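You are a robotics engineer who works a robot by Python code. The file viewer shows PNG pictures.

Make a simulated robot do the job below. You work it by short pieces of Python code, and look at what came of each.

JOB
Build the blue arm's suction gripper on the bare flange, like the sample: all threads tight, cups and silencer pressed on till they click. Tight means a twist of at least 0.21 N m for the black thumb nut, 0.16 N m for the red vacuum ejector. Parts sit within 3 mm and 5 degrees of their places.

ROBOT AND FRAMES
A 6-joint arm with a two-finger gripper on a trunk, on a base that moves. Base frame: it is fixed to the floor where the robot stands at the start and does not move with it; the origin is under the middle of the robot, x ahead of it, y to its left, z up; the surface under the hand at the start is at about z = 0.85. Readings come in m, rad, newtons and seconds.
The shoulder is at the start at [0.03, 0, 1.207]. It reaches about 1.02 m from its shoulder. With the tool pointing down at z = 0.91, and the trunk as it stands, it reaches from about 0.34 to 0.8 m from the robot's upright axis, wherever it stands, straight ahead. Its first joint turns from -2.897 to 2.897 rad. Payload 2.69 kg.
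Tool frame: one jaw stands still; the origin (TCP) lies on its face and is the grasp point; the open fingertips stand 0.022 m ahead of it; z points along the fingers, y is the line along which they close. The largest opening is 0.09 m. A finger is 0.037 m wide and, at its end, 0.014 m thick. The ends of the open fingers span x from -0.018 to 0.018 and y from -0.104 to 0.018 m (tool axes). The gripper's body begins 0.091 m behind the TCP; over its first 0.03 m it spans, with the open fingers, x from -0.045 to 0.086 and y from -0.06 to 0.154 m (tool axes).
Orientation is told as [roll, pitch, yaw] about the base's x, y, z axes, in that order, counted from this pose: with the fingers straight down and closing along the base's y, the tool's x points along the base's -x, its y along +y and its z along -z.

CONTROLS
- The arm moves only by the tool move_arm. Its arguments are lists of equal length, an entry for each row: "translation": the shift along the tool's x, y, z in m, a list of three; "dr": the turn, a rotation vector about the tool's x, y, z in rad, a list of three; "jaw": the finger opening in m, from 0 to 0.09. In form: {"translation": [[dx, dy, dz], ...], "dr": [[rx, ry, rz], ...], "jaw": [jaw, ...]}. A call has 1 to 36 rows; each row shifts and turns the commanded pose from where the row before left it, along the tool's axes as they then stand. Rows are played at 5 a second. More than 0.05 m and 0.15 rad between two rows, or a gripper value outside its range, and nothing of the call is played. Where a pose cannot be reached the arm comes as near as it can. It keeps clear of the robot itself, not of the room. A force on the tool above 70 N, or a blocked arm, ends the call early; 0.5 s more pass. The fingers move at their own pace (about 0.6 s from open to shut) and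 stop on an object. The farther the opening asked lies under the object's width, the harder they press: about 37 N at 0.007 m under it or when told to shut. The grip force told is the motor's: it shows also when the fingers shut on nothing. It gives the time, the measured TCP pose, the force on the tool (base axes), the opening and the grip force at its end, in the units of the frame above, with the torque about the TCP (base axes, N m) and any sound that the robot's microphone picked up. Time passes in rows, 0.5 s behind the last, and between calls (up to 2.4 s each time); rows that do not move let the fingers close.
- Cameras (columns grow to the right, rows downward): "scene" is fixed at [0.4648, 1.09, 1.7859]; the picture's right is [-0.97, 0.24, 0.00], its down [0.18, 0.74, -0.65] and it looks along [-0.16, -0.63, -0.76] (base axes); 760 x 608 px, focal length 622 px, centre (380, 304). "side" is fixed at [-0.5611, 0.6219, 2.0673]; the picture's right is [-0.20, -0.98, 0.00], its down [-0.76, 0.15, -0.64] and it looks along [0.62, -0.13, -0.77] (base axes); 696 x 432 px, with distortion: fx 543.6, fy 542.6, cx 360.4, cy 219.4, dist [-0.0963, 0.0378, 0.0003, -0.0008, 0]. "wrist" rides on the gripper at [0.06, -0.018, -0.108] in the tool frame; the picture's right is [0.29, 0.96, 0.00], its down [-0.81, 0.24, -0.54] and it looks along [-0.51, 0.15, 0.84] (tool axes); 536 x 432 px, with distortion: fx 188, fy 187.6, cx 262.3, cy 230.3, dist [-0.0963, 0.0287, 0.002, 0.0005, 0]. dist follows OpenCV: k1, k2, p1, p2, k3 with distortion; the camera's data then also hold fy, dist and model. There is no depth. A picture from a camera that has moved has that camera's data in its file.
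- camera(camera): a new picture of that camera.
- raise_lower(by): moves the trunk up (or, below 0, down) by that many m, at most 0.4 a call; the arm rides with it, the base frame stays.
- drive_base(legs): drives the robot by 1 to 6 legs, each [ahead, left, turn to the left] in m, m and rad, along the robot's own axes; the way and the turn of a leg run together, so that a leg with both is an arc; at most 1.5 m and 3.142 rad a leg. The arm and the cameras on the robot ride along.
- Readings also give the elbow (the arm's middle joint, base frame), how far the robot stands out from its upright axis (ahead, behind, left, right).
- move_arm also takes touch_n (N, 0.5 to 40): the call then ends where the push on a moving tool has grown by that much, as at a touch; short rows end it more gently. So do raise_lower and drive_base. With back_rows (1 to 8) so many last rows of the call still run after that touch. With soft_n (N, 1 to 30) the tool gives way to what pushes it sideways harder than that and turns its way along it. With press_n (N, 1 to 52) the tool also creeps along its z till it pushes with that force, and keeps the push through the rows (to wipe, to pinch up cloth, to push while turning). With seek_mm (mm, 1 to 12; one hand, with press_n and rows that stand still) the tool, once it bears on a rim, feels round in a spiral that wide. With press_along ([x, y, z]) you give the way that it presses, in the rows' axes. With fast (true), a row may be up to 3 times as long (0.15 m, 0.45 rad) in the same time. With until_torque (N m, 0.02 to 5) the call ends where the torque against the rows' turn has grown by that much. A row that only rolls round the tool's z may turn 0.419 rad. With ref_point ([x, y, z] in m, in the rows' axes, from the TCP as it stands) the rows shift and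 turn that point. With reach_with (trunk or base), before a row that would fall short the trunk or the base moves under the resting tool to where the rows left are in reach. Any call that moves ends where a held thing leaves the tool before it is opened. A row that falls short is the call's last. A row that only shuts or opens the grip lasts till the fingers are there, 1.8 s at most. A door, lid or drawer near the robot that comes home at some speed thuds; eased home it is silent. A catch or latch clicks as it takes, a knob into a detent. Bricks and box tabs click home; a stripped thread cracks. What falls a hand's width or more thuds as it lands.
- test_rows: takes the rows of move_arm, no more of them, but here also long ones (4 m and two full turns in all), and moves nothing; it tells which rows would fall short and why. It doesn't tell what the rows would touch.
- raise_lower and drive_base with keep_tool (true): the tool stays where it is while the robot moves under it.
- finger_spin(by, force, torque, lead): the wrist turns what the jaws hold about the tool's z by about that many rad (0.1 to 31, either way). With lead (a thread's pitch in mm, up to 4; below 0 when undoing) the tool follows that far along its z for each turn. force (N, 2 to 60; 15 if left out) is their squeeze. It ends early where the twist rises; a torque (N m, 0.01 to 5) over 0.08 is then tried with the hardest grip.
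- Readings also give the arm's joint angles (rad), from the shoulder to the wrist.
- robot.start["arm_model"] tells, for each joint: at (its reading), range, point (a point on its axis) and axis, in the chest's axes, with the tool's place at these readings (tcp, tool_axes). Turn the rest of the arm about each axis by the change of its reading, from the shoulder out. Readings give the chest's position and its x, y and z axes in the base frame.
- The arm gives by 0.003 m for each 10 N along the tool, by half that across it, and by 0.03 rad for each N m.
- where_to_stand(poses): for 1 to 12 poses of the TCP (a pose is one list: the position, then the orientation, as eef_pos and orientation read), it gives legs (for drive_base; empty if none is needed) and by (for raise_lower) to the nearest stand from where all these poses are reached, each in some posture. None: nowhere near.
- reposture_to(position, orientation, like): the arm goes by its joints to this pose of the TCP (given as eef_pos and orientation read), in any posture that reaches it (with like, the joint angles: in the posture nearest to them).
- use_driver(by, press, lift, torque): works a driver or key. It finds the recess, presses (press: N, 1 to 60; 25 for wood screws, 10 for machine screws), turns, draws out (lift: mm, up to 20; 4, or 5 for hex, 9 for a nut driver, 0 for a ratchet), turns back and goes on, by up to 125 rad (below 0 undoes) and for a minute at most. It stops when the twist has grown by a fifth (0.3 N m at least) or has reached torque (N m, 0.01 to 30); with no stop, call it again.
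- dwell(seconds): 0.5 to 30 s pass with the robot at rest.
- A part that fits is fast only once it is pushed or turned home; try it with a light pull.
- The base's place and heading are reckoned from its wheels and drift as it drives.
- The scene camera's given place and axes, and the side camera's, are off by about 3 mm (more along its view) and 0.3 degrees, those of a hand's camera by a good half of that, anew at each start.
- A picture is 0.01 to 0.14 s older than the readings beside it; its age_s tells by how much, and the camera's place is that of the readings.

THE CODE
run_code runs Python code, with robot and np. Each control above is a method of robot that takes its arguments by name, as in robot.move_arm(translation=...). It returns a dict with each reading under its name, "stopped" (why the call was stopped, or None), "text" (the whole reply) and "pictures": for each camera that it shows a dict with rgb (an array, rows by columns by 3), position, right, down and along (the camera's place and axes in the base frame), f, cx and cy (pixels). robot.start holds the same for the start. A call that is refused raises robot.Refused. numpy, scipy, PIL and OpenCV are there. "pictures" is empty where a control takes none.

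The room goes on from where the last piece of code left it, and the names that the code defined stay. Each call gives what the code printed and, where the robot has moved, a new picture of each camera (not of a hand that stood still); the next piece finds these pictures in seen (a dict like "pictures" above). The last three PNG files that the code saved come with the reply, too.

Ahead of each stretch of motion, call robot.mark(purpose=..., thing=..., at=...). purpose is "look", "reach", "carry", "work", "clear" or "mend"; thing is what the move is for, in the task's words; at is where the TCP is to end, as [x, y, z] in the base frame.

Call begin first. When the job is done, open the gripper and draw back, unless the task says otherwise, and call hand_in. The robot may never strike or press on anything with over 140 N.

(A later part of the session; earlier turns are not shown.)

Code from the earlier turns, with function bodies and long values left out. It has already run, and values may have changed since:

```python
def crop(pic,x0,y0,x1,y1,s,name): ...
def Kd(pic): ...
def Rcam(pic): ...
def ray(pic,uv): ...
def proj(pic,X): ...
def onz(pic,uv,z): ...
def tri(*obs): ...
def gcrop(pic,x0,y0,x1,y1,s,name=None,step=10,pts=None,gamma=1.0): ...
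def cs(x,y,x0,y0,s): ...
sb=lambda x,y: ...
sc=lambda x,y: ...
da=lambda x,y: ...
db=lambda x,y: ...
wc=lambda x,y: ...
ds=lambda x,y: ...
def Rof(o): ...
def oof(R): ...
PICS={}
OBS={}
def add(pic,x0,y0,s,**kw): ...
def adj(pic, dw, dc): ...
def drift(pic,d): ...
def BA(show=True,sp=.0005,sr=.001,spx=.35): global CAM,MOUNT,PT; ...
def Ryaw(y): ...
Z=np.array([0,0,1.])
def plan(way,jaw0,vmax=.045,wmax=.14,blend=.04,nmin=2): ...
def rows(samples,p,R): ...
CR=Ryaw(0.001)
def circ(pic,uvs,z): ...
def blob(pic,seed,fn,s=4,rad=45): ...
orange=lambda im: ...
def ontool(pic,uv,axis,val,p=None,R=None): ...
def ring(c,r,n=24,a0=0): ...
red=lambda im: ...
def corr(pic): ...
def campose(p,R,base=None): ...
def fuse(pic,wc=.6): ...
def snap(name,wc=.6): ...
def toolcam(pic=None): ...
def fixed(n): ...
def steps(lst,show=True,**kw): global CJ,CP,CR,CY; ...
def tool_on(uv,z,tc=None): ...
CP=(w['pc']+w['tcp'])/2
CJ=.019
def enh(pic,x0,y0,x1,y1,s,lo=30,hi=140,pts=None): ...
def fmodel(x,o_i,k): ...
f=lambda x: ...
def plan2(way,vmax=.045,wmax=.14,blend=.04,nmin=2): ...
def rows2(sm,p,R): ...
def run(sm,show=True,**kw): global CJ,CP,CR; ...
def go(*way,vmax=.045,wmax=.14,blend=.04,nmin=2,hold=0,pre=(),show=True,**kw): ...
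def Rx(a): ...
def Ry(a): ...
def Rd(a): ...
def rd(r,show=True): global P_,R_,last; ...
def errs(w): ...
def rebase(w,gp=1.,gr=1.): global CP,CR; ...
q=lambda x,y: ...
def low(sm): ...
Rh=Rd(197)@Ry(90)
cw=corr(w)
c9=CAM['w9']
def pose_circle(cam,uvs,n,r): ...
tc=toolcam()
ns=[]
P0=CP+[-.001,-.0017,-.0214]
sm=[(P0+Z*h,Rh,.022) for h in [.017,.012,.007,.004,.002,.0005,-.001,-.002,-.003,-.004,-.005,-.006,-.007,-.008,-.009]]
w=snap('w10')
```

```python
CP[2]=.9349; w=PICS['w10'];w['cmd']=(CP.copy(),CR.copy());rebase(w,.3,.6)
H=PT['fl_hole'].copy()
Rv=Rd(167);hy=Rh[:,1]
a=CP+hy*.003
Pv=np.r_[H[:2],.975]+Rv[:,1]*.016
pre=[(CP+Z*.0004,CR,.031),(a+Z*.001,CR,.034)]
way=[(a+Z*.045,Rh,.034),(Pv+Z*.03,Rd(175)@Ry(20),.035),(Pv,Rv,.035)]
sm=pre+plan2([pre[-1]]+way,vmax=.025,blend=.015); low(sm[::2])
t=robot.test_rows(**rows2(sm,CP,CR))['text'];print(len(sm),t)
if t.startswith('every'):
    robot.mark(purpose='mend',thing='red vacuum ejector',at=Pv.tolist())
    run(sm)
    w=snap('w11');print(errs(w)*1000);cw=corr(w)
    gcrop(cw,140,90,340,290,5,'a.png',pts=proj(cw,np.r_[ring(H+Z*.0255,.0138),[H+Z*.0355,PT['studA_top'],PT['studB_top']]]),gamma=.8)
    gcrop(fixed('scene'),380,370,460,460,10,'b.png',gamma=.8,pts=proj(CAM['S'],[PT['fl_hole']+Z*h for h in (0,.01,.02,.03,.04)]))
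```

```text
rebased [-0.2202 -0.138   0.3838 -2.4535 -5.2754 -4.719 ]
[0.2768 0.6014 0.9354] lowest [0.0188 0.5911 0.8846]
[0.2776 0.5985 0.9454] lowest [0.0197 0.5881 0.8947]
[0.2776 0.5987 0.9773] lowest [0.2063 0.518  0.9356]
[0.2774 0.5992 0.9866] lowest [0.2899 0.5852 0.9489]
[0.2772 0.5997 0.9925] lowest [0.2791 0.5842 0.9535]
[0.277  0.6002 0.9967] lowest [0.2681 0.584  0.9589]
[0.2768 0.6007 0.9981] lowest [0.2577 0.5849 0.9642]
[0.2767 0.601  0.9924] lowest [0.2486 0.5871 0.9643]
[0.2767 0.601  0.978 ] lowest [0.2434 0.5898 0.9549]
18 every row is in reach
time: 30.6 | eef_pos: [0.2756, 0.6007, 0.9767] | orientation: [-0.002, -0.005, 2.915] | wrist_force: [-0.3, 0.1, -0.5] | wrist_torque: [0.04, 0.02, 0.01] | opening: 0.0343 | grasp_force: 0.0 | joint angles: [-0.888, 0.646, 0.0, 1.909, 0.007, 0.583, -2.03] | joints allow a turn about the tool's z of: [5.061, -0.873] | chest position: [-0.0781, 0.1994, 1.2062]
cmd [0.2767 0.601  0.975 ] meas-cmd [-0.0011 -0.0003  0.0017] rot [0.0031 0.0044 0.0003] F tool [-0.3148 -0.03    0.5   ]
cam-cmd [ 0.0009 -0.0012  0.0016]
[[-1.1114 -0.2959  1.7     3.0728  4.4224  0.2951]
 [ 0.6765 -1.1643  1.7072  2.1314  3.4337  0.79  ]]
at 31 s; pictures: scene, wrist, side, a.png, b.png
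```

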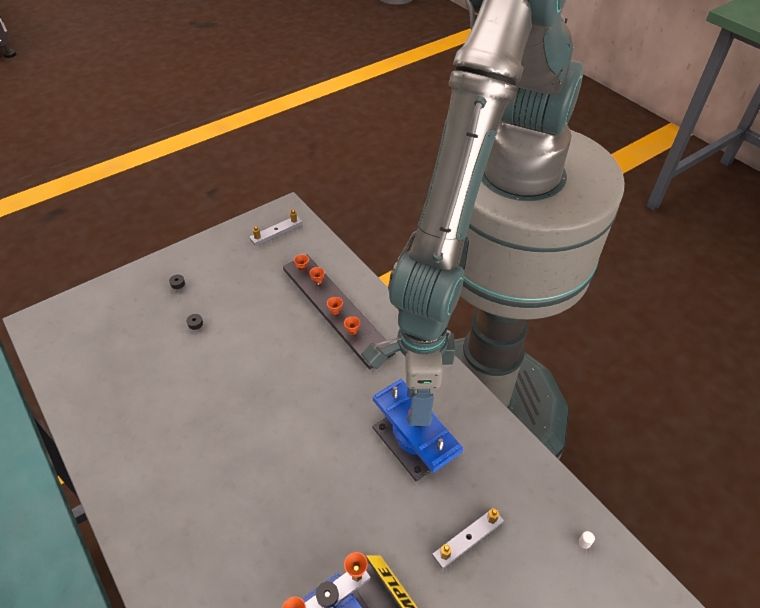

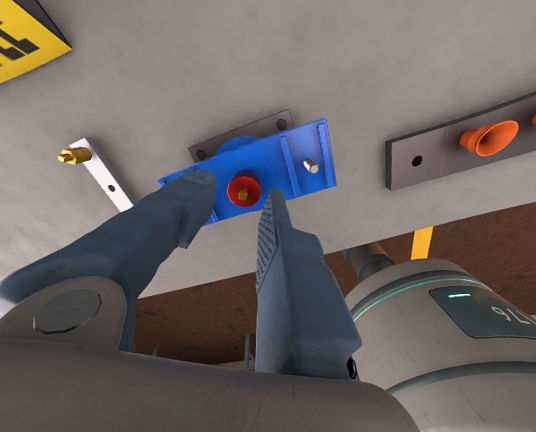

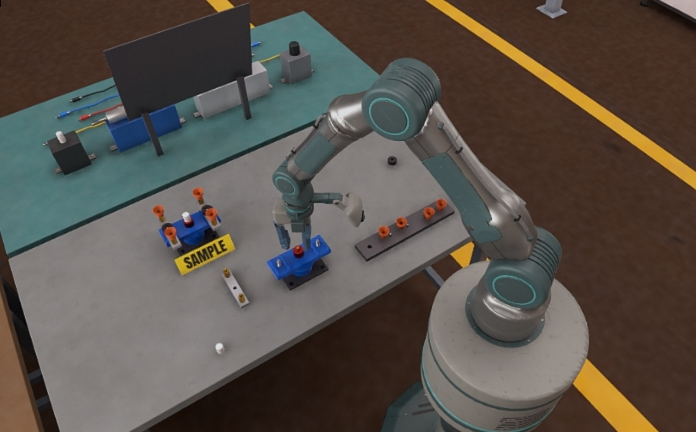

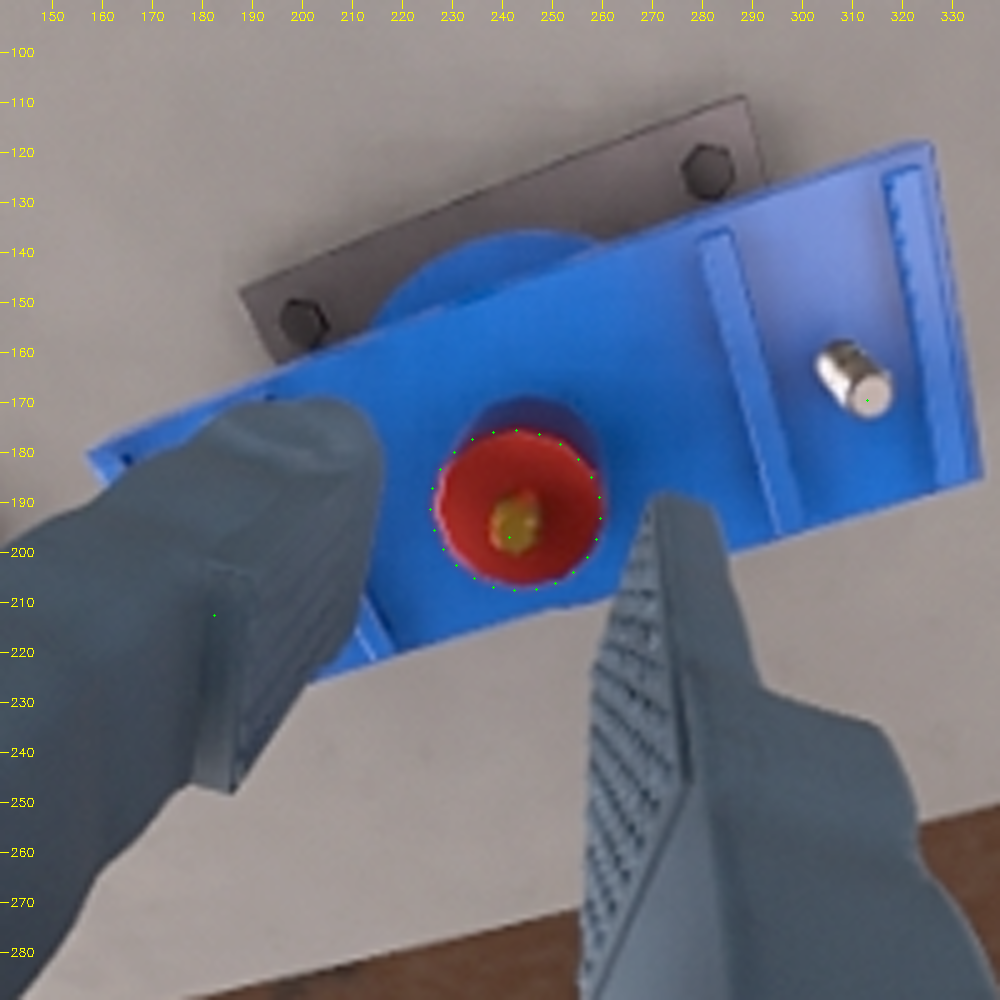

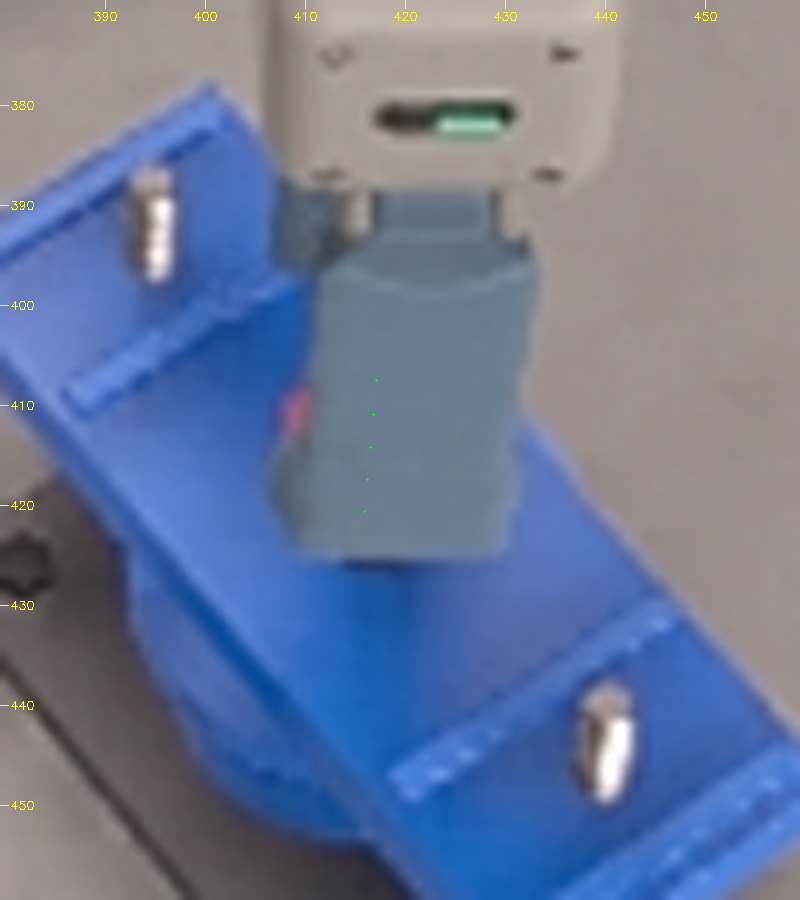

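```python
w=PICS['w11'];rebase(w,.7,.9);cw=corr(w)
add('w11',140,90,5,studA_top=(870,395))
print('stud',onz(cw,OBS['studA_top']['w11'],PT['studA_top'][2])-PT['studA_top'])
b=np.array([onz(cw,u,H[2]+.0255) for u in blob(w,(243,182),lambda im:(im[...,0]-im[...,2])>60)])
c,r,e_=circ(cw,blob(w,(243,182),lambda im:(im[...,0]-im[...,2])>60),H[2]+.0255);print(c-H,r,e_, 'barb',onz(cw,cs(514,533,140,90,5),H[2]+.0355)-H)
b-=c;ang=np.arctan2(b[:,1],b[:,0]);rr=np.hypot(b[:,0],b[:,1]);n=12
s=np.linalg.lstsq(np.c_[np.ones(len(ang)),np.cos(ang),np.sin(ang),np.cos(n*ang),np.sin(n*ang)],rr,rcond=None)[0];print(s*1000,np.degrees(np.arctan2(s[4],s[3]))/n)
Hc=np.r_[(c[:2]+H[:2])/2,.9385];vy=Rv[:,1]
robot.mark(purpose='reach',thing='red vacuum ejector',at=(Hc+vy*.013).tolist())
sm=plan2([(CP,CR,CJ),(Hc+vy*.016,Rv,.035)],vmax=.02)+[(Hc+vy*.013,Rv,.031),(Hc+vy*.013,Rv,.0235),(Hc+vy*.013,Rv,.0235)]
run(sm)
w=snap('w12');print(errs(w)*1000)
gcrop(w,190,150,300,260,8,'a.png',gamma=.7)
gcrop(fixed('side'),260,215,340,290,11,'b.png',gamma=.8)
```

```text
rebased [-0.2175 -0.7301  1.7036  2.6021  3.928   0.5426]
stud [ 0.0006 -0.0006  0.    ]
[ 0.0005 -0.0006  0.0255] 0.012745437611841406 0.0002906146928780536 barb [ 0.0003 -0.0008  0.0355]
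[12.741  -0.0046 -0.0009  0.0835  0.0759] 3.5240918755708783
time: 32.7 | eef_pos: [0.2787, 0.6041, 0.9384] | orientation: [0.004, 0.005, 2.915] | wrist_force: [-2.5, 1.4, 0.3] | mean force: [-2.28, 0.83, -0.29] | wrist_torque: [-0.18, 0.04, -0.01] | opening: 0.0264 | grasp_force: 13.8 | joint angles: [-0.895, 0.726, 0.0, 1.895, -0.007, 0.52, -2.012] | joints allow a turn about the tool's z of: [4.887, -0.873] | chest position: [-0.0784, 0.1998, 1.2062]
cmd [0.2776 0.6036 0.9385] meas-cmd [ 0.0011  0.0005 -0.0001] rot [-0.005  -0.004   0.0003] F tool [-2.7509 -0.8017 -0.3   ]
cam-cmd [-0.0002  0.0004  0.0005]
[[ 1.0706  0.4799 -0.1    -5.0216 -3.9728  0.2901]
 [-0.1018  0.2233  0.4587 -3.7984 -2.5095 -0.0622]]
at 33 s; pictures: scene, wrist, side, a.png, b.png
```

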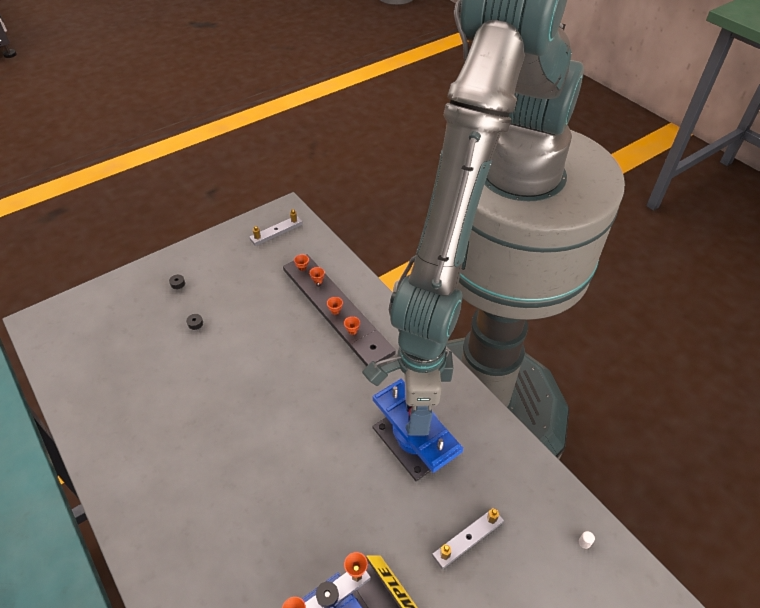

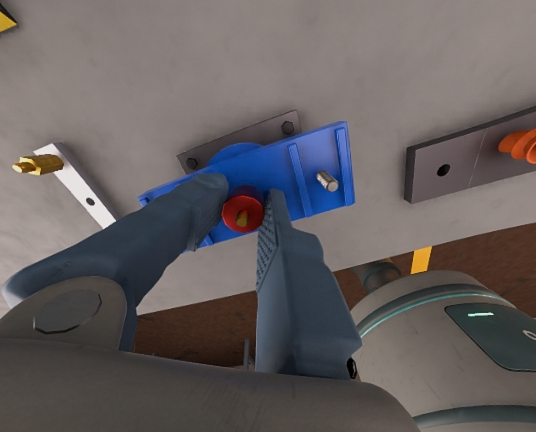

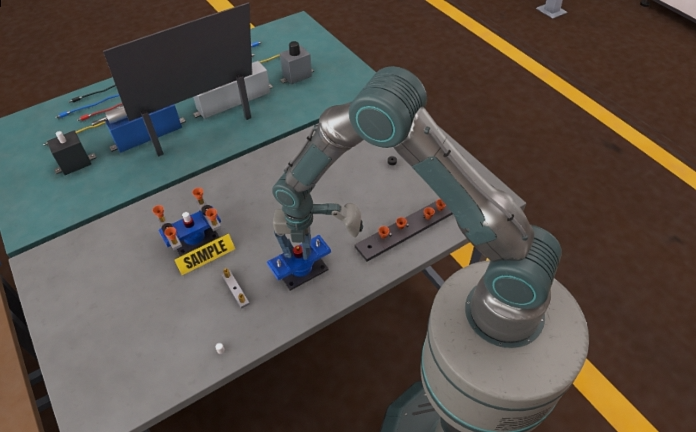

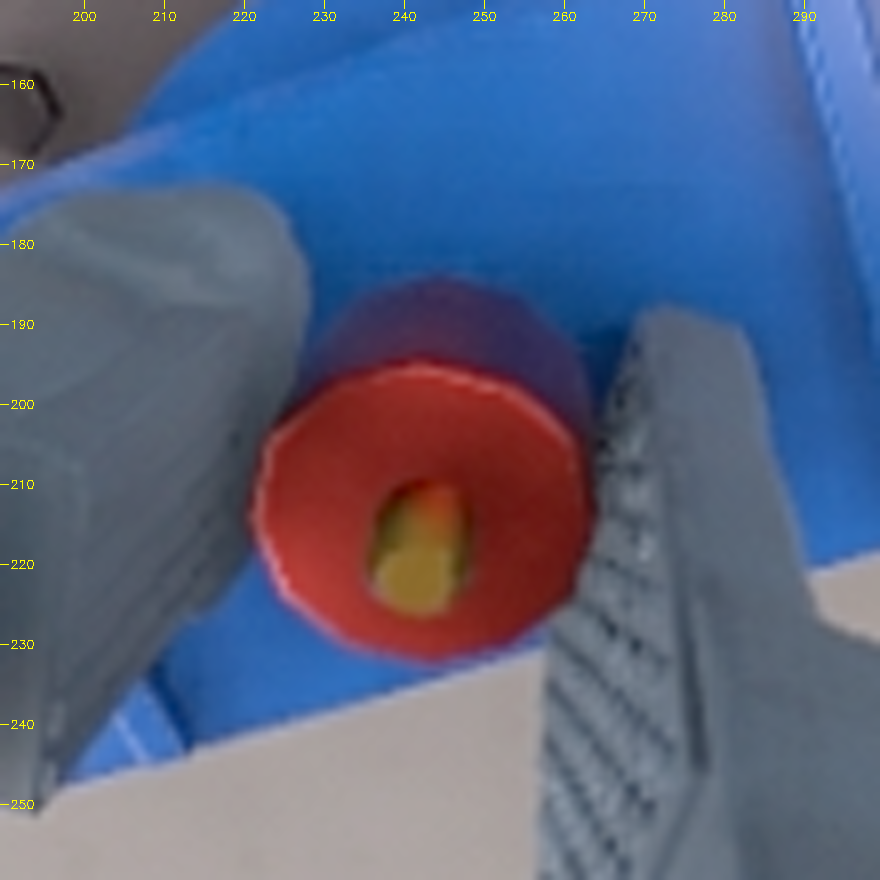

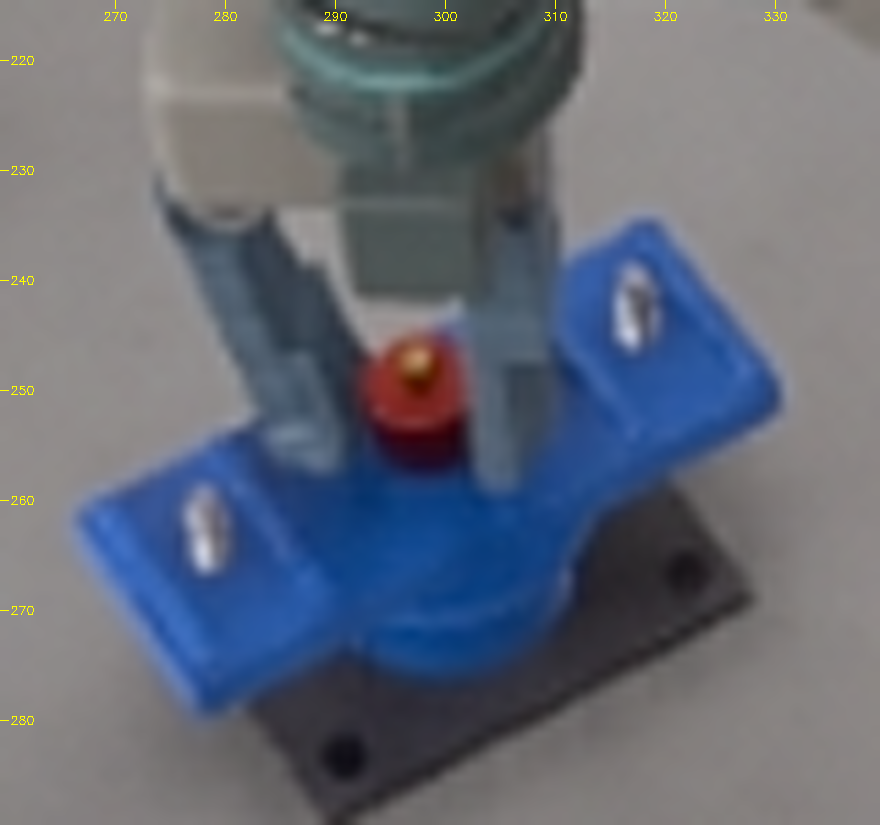

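```python
robot.mark(purpose='work',thing='red vacuum ejector',at=CP.tolist())
r=rd(robot.finger_spin(by=6.28,force=12,lead=1.0))
w=snap('w13',0);print(errs(w)*1000)
gcrop(w,190,150,300,260,8,'a.png',gamma=.7)
gcrop(fixed('side'),260,215,340,290,11,'b.png',gamma=.8)
gcrop(fixed('scene'),380,370,460,460,10,'c.png',gamma=.8,pts=proj(CAM['S'],[PT['fl_hole']+Z*h for h in (0,.01,.02,.03,.04)]))
```

```text
time: 70.4 | eef_pos: [0.2925, 0.6116, 0.9352] | orientation: [-0.015, 0.004, -2.182] | wrist_force: [-1.2, 0.3, 2.4] | wrist_torque: [0.03, -0.07, 0.02] | opening: 0.0261 | grasp_force: 36.9 | joint angles: [-0.873, 0.75, 0.0, 1.843, 0.03, 0.539, 3.032] | chest position: [-0.0782, 0.1995, 1.2062] | fingers rolled: 5.166 | strokes: 8 | stopped: the arm has no room for the strokes
cam-cmd [ 0.0151  0.0077 -0.0016]
[[  14.8706    7.9799   -3.3      16.3816    1.7389 1186.4905]
 [  15.2363    7.7348   -1.6327   15.7666   -1.7121 1185.7388]]
at 70 s; pictures: scene, wrist, side, a.png, b.png, c.png
```

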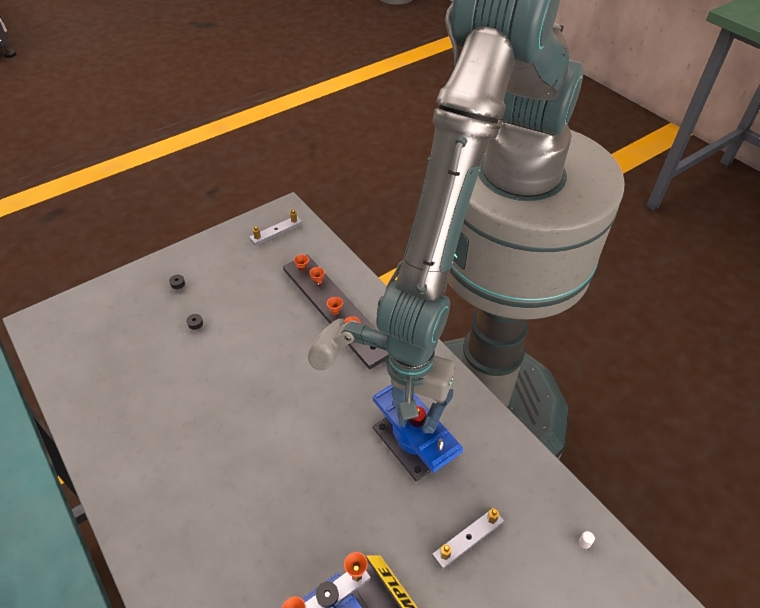

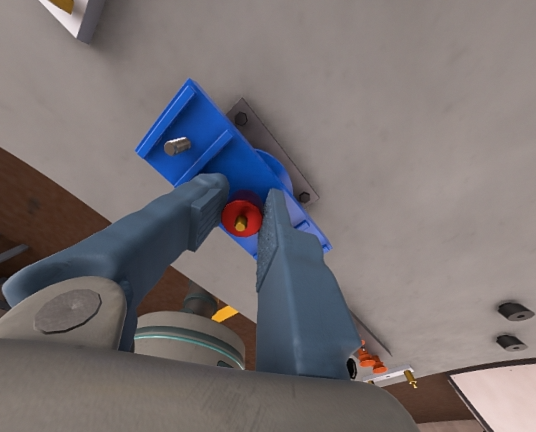

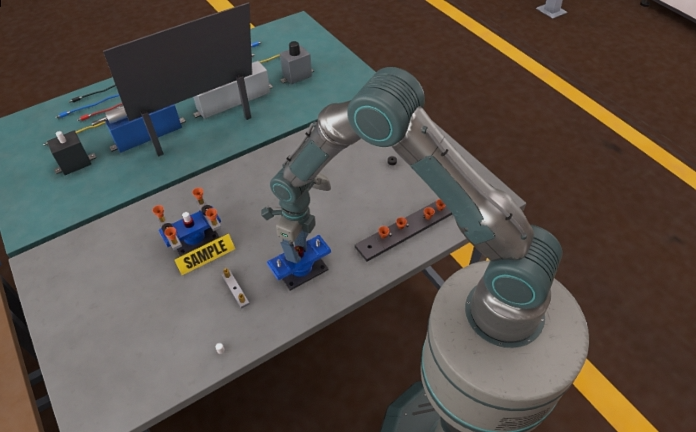

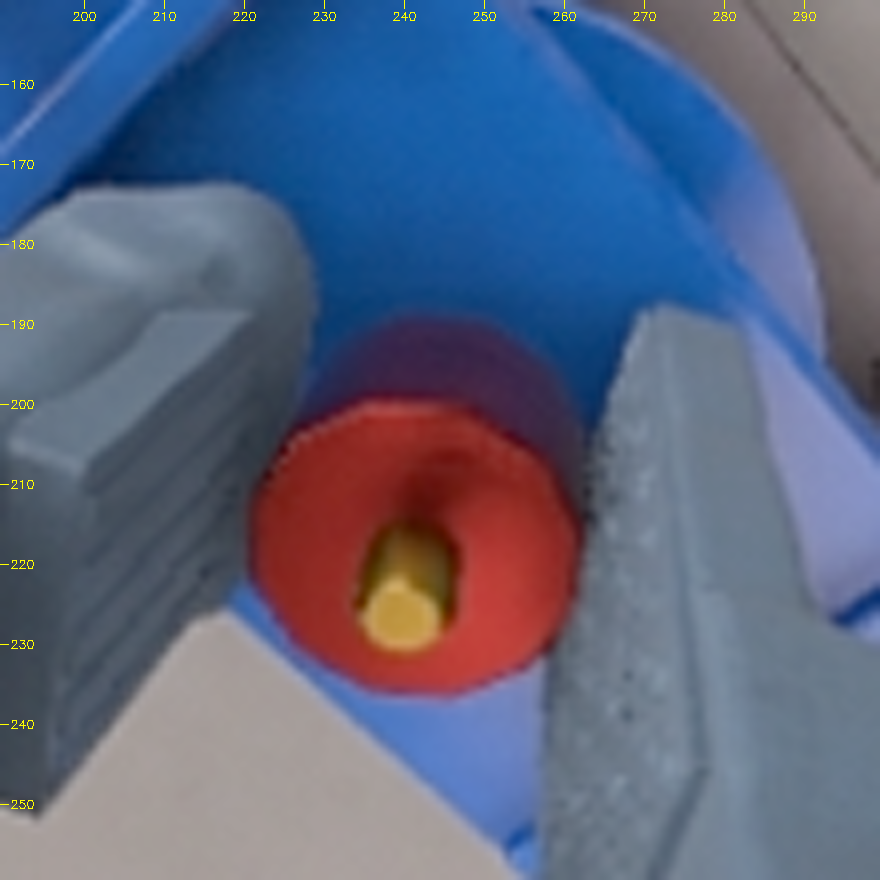

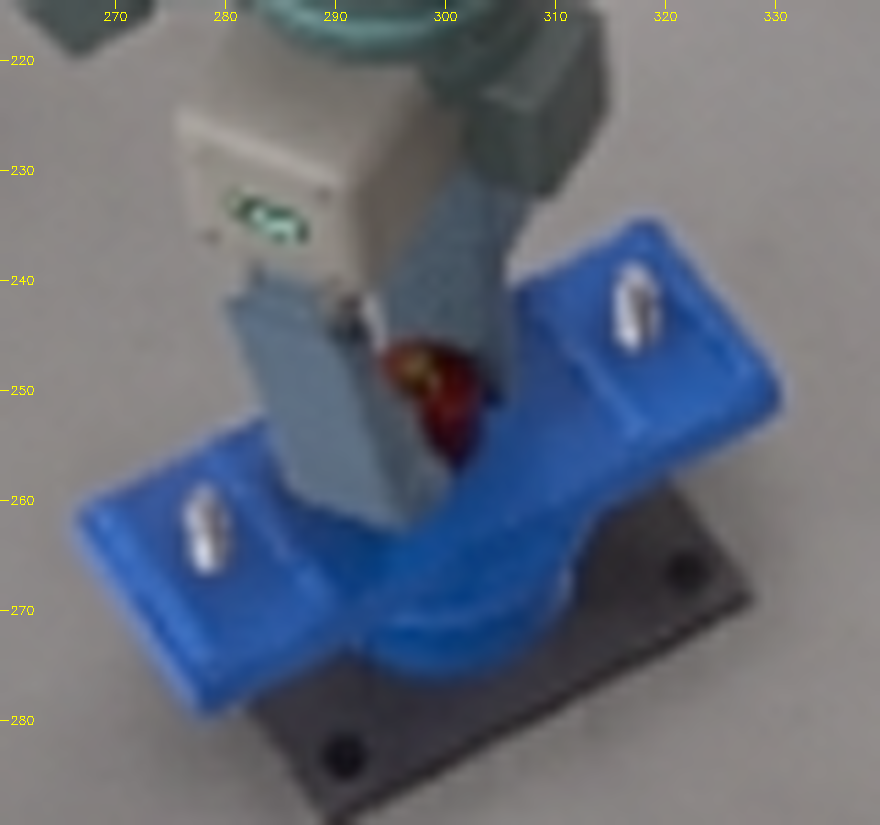

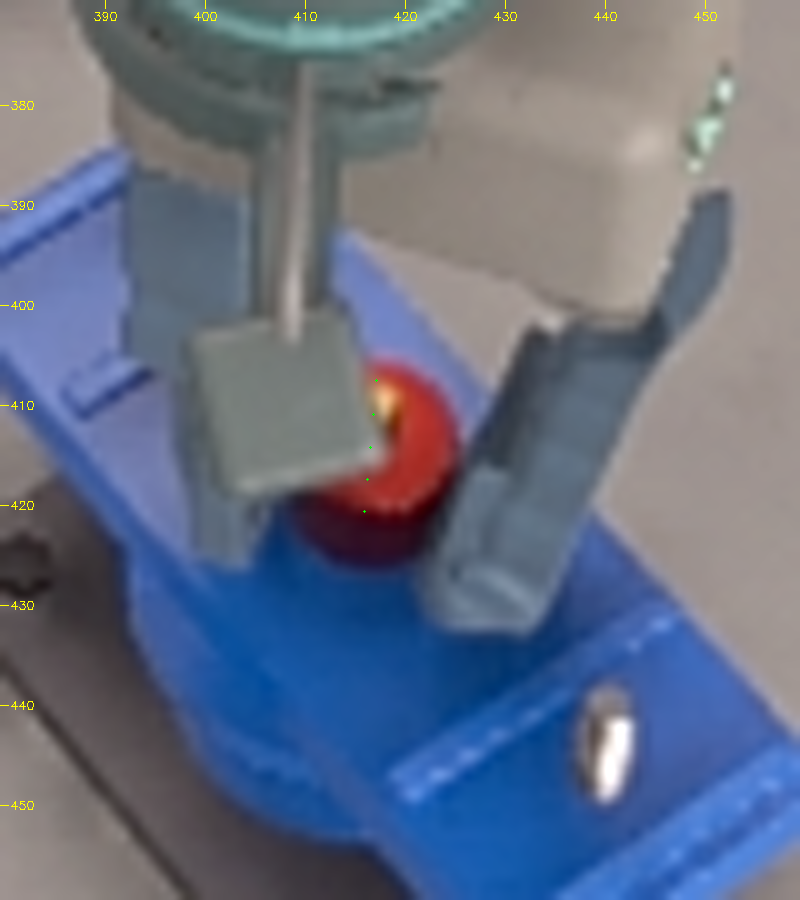

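```python
w=PICS['w13'];CP=w['pose'][0].copy();CR=w['pose'][1].copy();w['cmd']=(CP.copy(),CR.copy());CJ=.019
cw=corr(w)
c,r,e_=circ(cw,[cs(x,y,190,150,8) for x,y in [(365,399),(455,403),(533,448),(580,520),(572,600),(525,665),(445,698),(358,690),(285,640),(248,560),(253,490),(297,430)]],H[2]+.024);print(c-H,r,e_)
def yawof(R): return np.arctan2(-R[0,1],R[1,1])
def orbit(A,y0,y1,rad,z0,z1,jaw,step=.4,ramp=True):
    L=abs(y1-y0)/step
    for n in range(1,100):
        k=np.arange(n);wg=np.minimum(1,np.minimum((k+1)/2.5,(n-k)/2.5)) if ramp else np.ones(n)
        if wg.sum()>=L:break
    out=[]
    for t in np.cumsum(wg)/wg.sum():
        R=Ryaw(y0+(y1-y0)*t);out.append((np.r_[A[:2],z0+(z1-z0)*t]+R[:,1]*rad,R,jaw))
    return out
A=c.copy();y0=yawof(CR);print(y0)
YH=0.88+2.8;YL=0.88-2.8
R=Ryaw(y0+.03)
sm=[(np.r_[A[:2],.9365]+R[:,1]*.0145,R,.034),(np.r_[A[:2],.9375]+R[:,1]*.0165,R,.034)]+orbit(A,y0+.03,YH,.0165,.938,.938,.034)
robot.mark(purpose='work',thing='red vacuum ejector',at=sm[-1][0].tolist())
run(sm,fast=True)
w=snap('w14');print(errs(w)*1000);cw=corr(w)
gcrop(cw,190,150,300,260,8,'a.png',gamma=.7,pts=proj(cw,ring(A,.0138)))
```

```text
[-0.0002  0.      0.024 ] 0.013827838186108173 0.00018884548572700098
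-2.1823084558372763
time: 74.7 | eef_pos: [0.2891, 0.6028, 0.9377] | orientation: [0.002, -0.003, -2.595] | wrist_force: [-0.2, 0.3, -0.2] | wrist_torque: [0.0, 0.0, 0.03] | opening: 0.034 | grasp_force: 0.1 | joint angles: [-0.876, 0.737, 0.0, 1.871, -0.003, 0.534, -2.808] | joints allow a turn about the tool's z of: [5.76, -0.175] | chest position: [-0.078, 0.1995, 1.2062]
cmd [0.2886 0.6024 0.938 ] meas-cmd [ 0.0005  0.0004 -0.0003] rot [-0.0033  0.0015  0.0082] F tool [-0.0179 -0.3601  0.2   ]
cam-cmd [ 0.001  -0.0004 -0.0002]
[[ 0.5138  0.3609 -0.3    -3.2617  1.5367  8.1883]
 [ 1.2835 -0.7202 -0.1934 -2.7023 -0.4371  7.7357]]
at 75 s; pictures: scene, wrist, side, a.png
```

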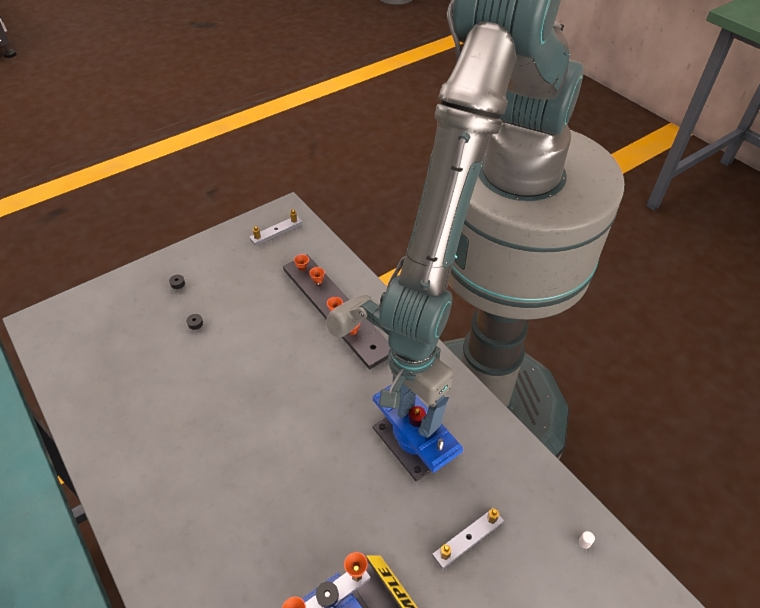

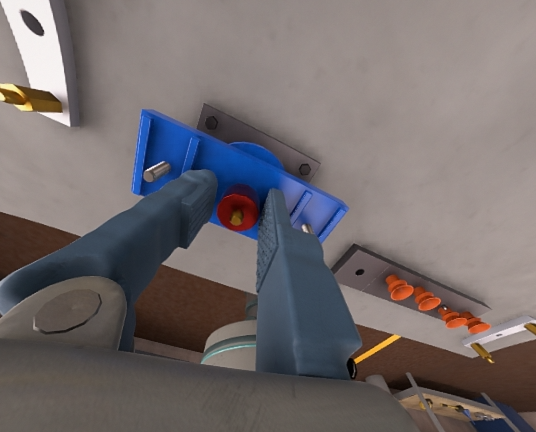

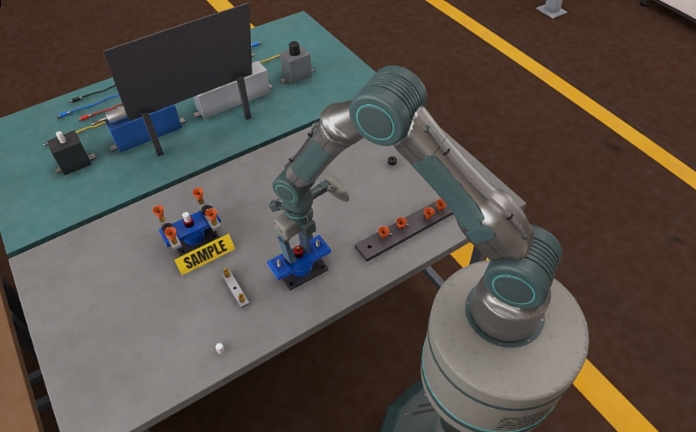

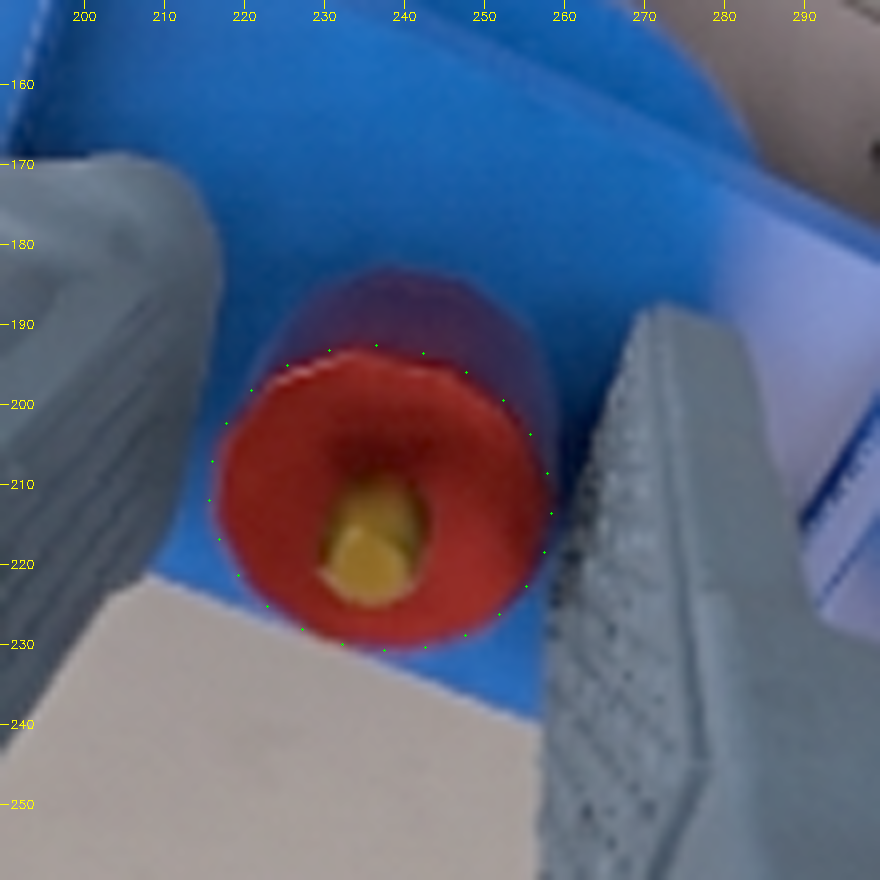

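```python
rebase(PICS['w14'],.3,.5)
R=Ryaw(YH);g=np.r_[A[:2],.9385]+R[:,1]*.013
robot.mark(purpose='work',thing='red vacuum ejector',at=(np.r_[A[:2],.9372]+Ryaw(YL)[:,1]*.013).tolist())
run([(g,R,.030),(g,R,.024)]+orbit(A,YH,YL,.013,.9385,.9372,.024,step=.3),fast=True,until_torque=.14)
w=snap('w15');print(errs(w)*1000);cw=corr(w)
gcrop(cw,190,150,300,260,8,'a.png',gamma=.7,pts=proj(cw,ring(A,.0138)))
gcrop(fixed('scene'),380,370,460,460,10,'c.png',gamma=.8,pts=proj(CAM['S'],[PT['fl_hole']+Z*h for h in (0,.01,.02,.03,.04)]))
```

```text
rebased [ 0.8986 -0.1797 -0.2467 -2.982   0.5498  7.962 ]
time: 80.4 | eef_pos: [0.292, 0.6114, 0.9378] | orientation: [0.001, -0.001, -1.924] | wrist_force: [1.3, -1.6, 1.8] | wrist_torque: [-0.02, -0.02, 0.06] | opening: 0.0263 | grasp_force: 10.7 | joint angles: [-0.881, 0.752, 0.0, 1.838, -0.002, 0.548, 2.806] | joints allow a turn about the tool's z of: [0.175, -5.76] | chest position: [-0.0779, 0.1992, 1.2062]
cmd [0.2923 0.6122 0.9372] meas-cmd [-0.0003 -0.0008  0.0006] rot [-0.0013 -0.0006 -0.004 ] F tool [-1.0586  1.769  -1.8   ]
cam-cmd [ 0.0007 -0.0017  0.0007]
[[-0.3409 -0.7569  0.6    -1.283  -0.5949 -3.9995]
 [ 0.5695 -1.5665  0.635   1.0267 -0.2437 -3.5068]]
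at 80 s; pictures: scene, wrist, side, a.png, c.png
```

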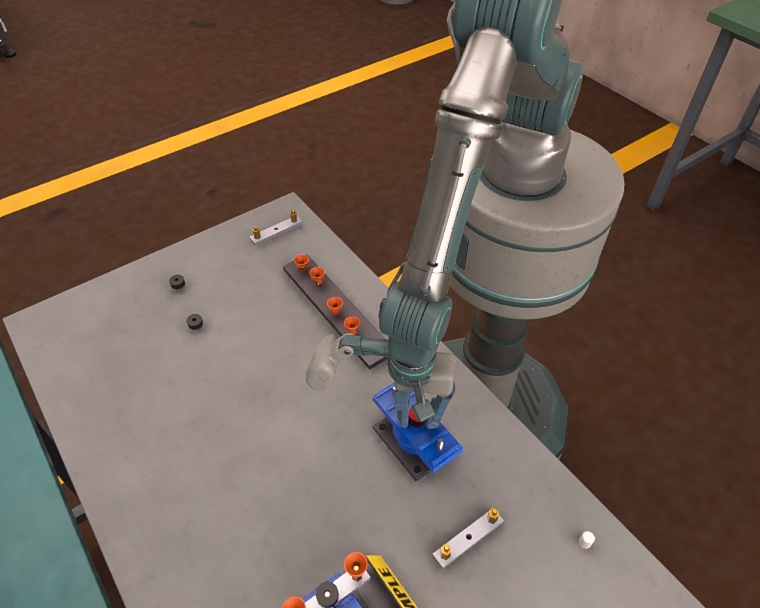

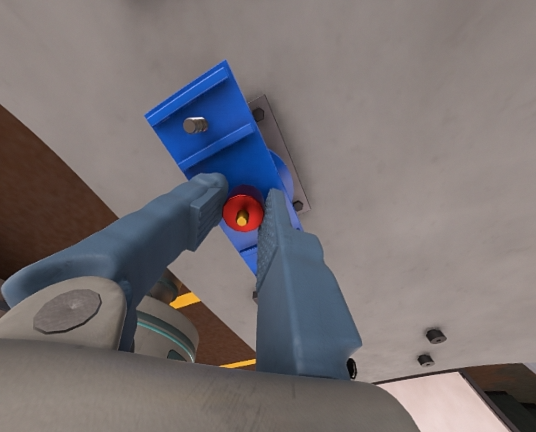

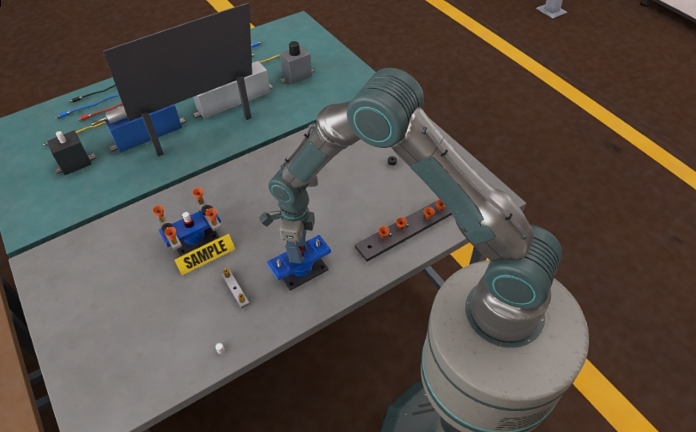

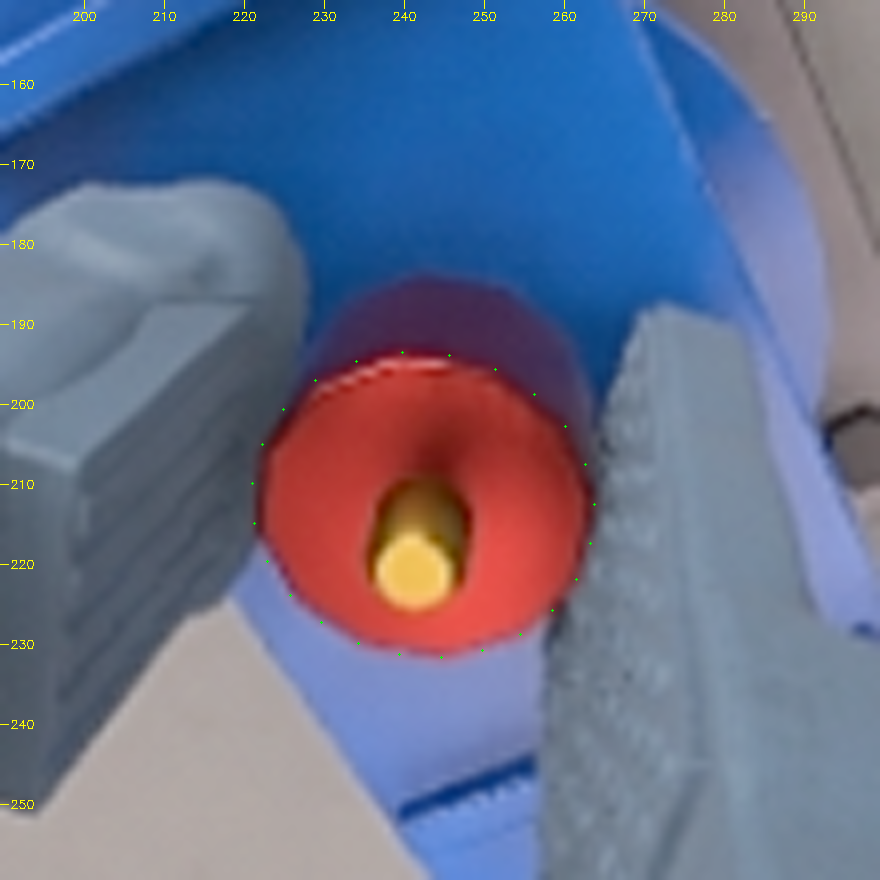

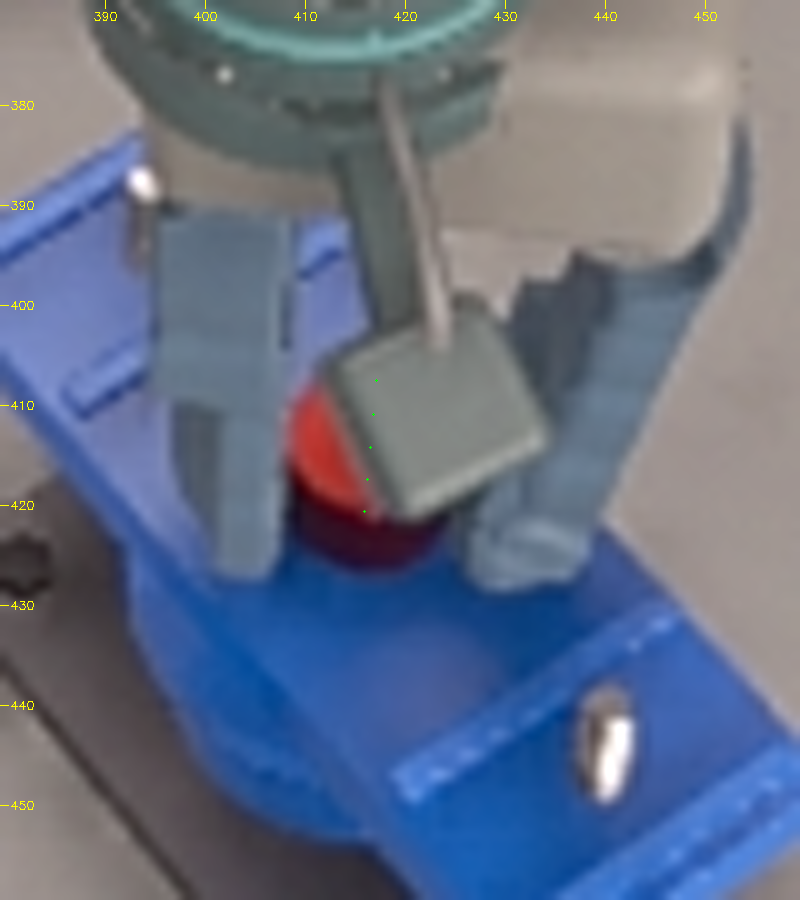

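```python
def back(A,yl,yh,z,r_open,j_open,step=.42):
    R=Ryaw(yl)
    return run([(np.r_[A[:2],z]+R[:,1]*(r_open-.002),R,j_open),(np.r_[A[:2],z]+R[:,1]*r_open,R,j_open)]+orbit(A,yl,yh,r_open,z,z,j_open,step),fast=True,show=False)
def fwd(A,yh,yl,z0,z1,r,j,tq,step=.3):
    R=Ryaw(yh);g=np.r_[A[:2],z0]+R[:,1]*r
    return run([(g,R,j+.006),(g,R,j)]+orbit(A,yh,yl,r,z0,z1,j,step=step),fast=True,until_torque=tq)
robot.mark(purpose='work',thing='red vacuum ejector',at=(np.r_[A[:2],.9368]+Ryaw(YL)[:,1]*.013).tolist())
for i in range(3):
    back(A,YL,YH,.9378,.0165,.034)
    r=fwd(A,YH,YL,.9376,.9367,.013,.024,.14)
    if r['stopped']: break
w=snap('w16');print(errs(w)*1000);cw=corr(w)
gcrop(cw,190,150,300,260,8,'a.png',gamma=.7,pts=proj(cw,ring(A,.0138)))
gcrop(fixed('scene'),380,370,460,460,10,'c.png',gamma=.8,pts=proj(CAM['S'],ring(H,.0138)))
```

```text
cmd [0.2886 0.6024 0.9378] meas-cmd [ 0.0003 -0.0003 -0.0018] rot [ 0.0046  0.0039 -0.0018] F tool [0.7214 0.5473 0.6   ]
time: 89.5 | eef_pos: [0.2937, 0.6109, 0.9352] | orientation: [0.0, 0.003, -1.931] | wrist_force: [2.9, 1.7, -0.1] | wrist_torque: [-0.02, -0.21, -0.04] | opening: 0.0263 | grasp_force: 11.5 | joint angles: [-0.881, 0.75, 0.0, 1.845, 0.0, 0.539, 2.813] | joints allow a turn about the tool's z of: [0.175, -5.76] | chest position: [-0.0771, 0.1984, 1.2055]
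cmd [0.2923 0.6122 0.9367] meas-cmd [ 0.0014 -0.0013 -0.0015] rot [ 0.0028 -0.001  -0.011 ] F tool [2.5896 2.1433 0.1   ]
cmd [0.2886 0.6024 0.9378] meas-cmd [-0.0006 -0.      0.0007] rot [ 0.0005 -0.0009 -0.0018] F tool [ 0.7703 -0.7047 -0.4   ]
time: 99.6 | eef_pos: [0.2931, 0.6121, 0.9376] | orientation: [0.001, 0.0, -1.926] | wrist_force: [2.8, -0.8, -0.3] | wrist_torque: [-0.01, -0.22, 0.02] | opening: 0.0265 | grasp_force: 10.2 | joint angles: [-0.883, 0.749, 0.0, 1.843, -0.003, 0.545, 2.813] | joints allow a turn about the tool's z of: [0.175, -5.76] | chest position: [-0.0773, 0.1985, 1.2068]
cmd [0.2923 0.6122 0.9367] meas-cmd [ 0.0008 -0.0001  0.0009] rot [-0.0003 -0.0009 -0.006 ] F tool [0.2063 2.9047 0.3   ]
cmd [0.2886 0.6024 0.9378] meas-cmd [-0.0007 -0.0006  0.001 ] rot [-0.0024  0.0079 -0.0038] F tool [0.8407 0.1527 0.8   ]
time: 106.7 | eef_pos: [0.2703, 0.6253, 0.9386] | orientation: [0.009, -0.002, 0.912] | wrist_force: [-0.1, 0.4, 0.7] | wrist_torque: [0.13, 0.03, -0.07] | opening: 0.0262 | grasp_force: 12.9 | joint angles: [-0.927, 0.742, 0.0, 1.855, 0.016, 0.541, 0.0] | joints allow a turn about the tool's z of: [2.967, -2.967] | chest position: [-0.0784, 0.2002, 1.2054] | stopped in row 14: the torque grew by the amount asked; the commanded pose is now the measured one
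cmd [0.2923 0.6122 0.9367] meas-cmd [-0.022   0.0131  0.0019] rot [ 0.0099 -0.0087  2.832 ] F tool [ 0.3416 -0.2308 -0.7   ]
cam-cmd [-0.0162 -0.1034  0.0017]
[[ -22.0409   13.1431    1.9       9.9102   -8.7388 2831.9815]
 [ -21.316    11.9162    2.0639   10.7794   -8.4453 2833.7527]]
at 107 s; pictures: scene, wrist, side, a.png, c.png
```

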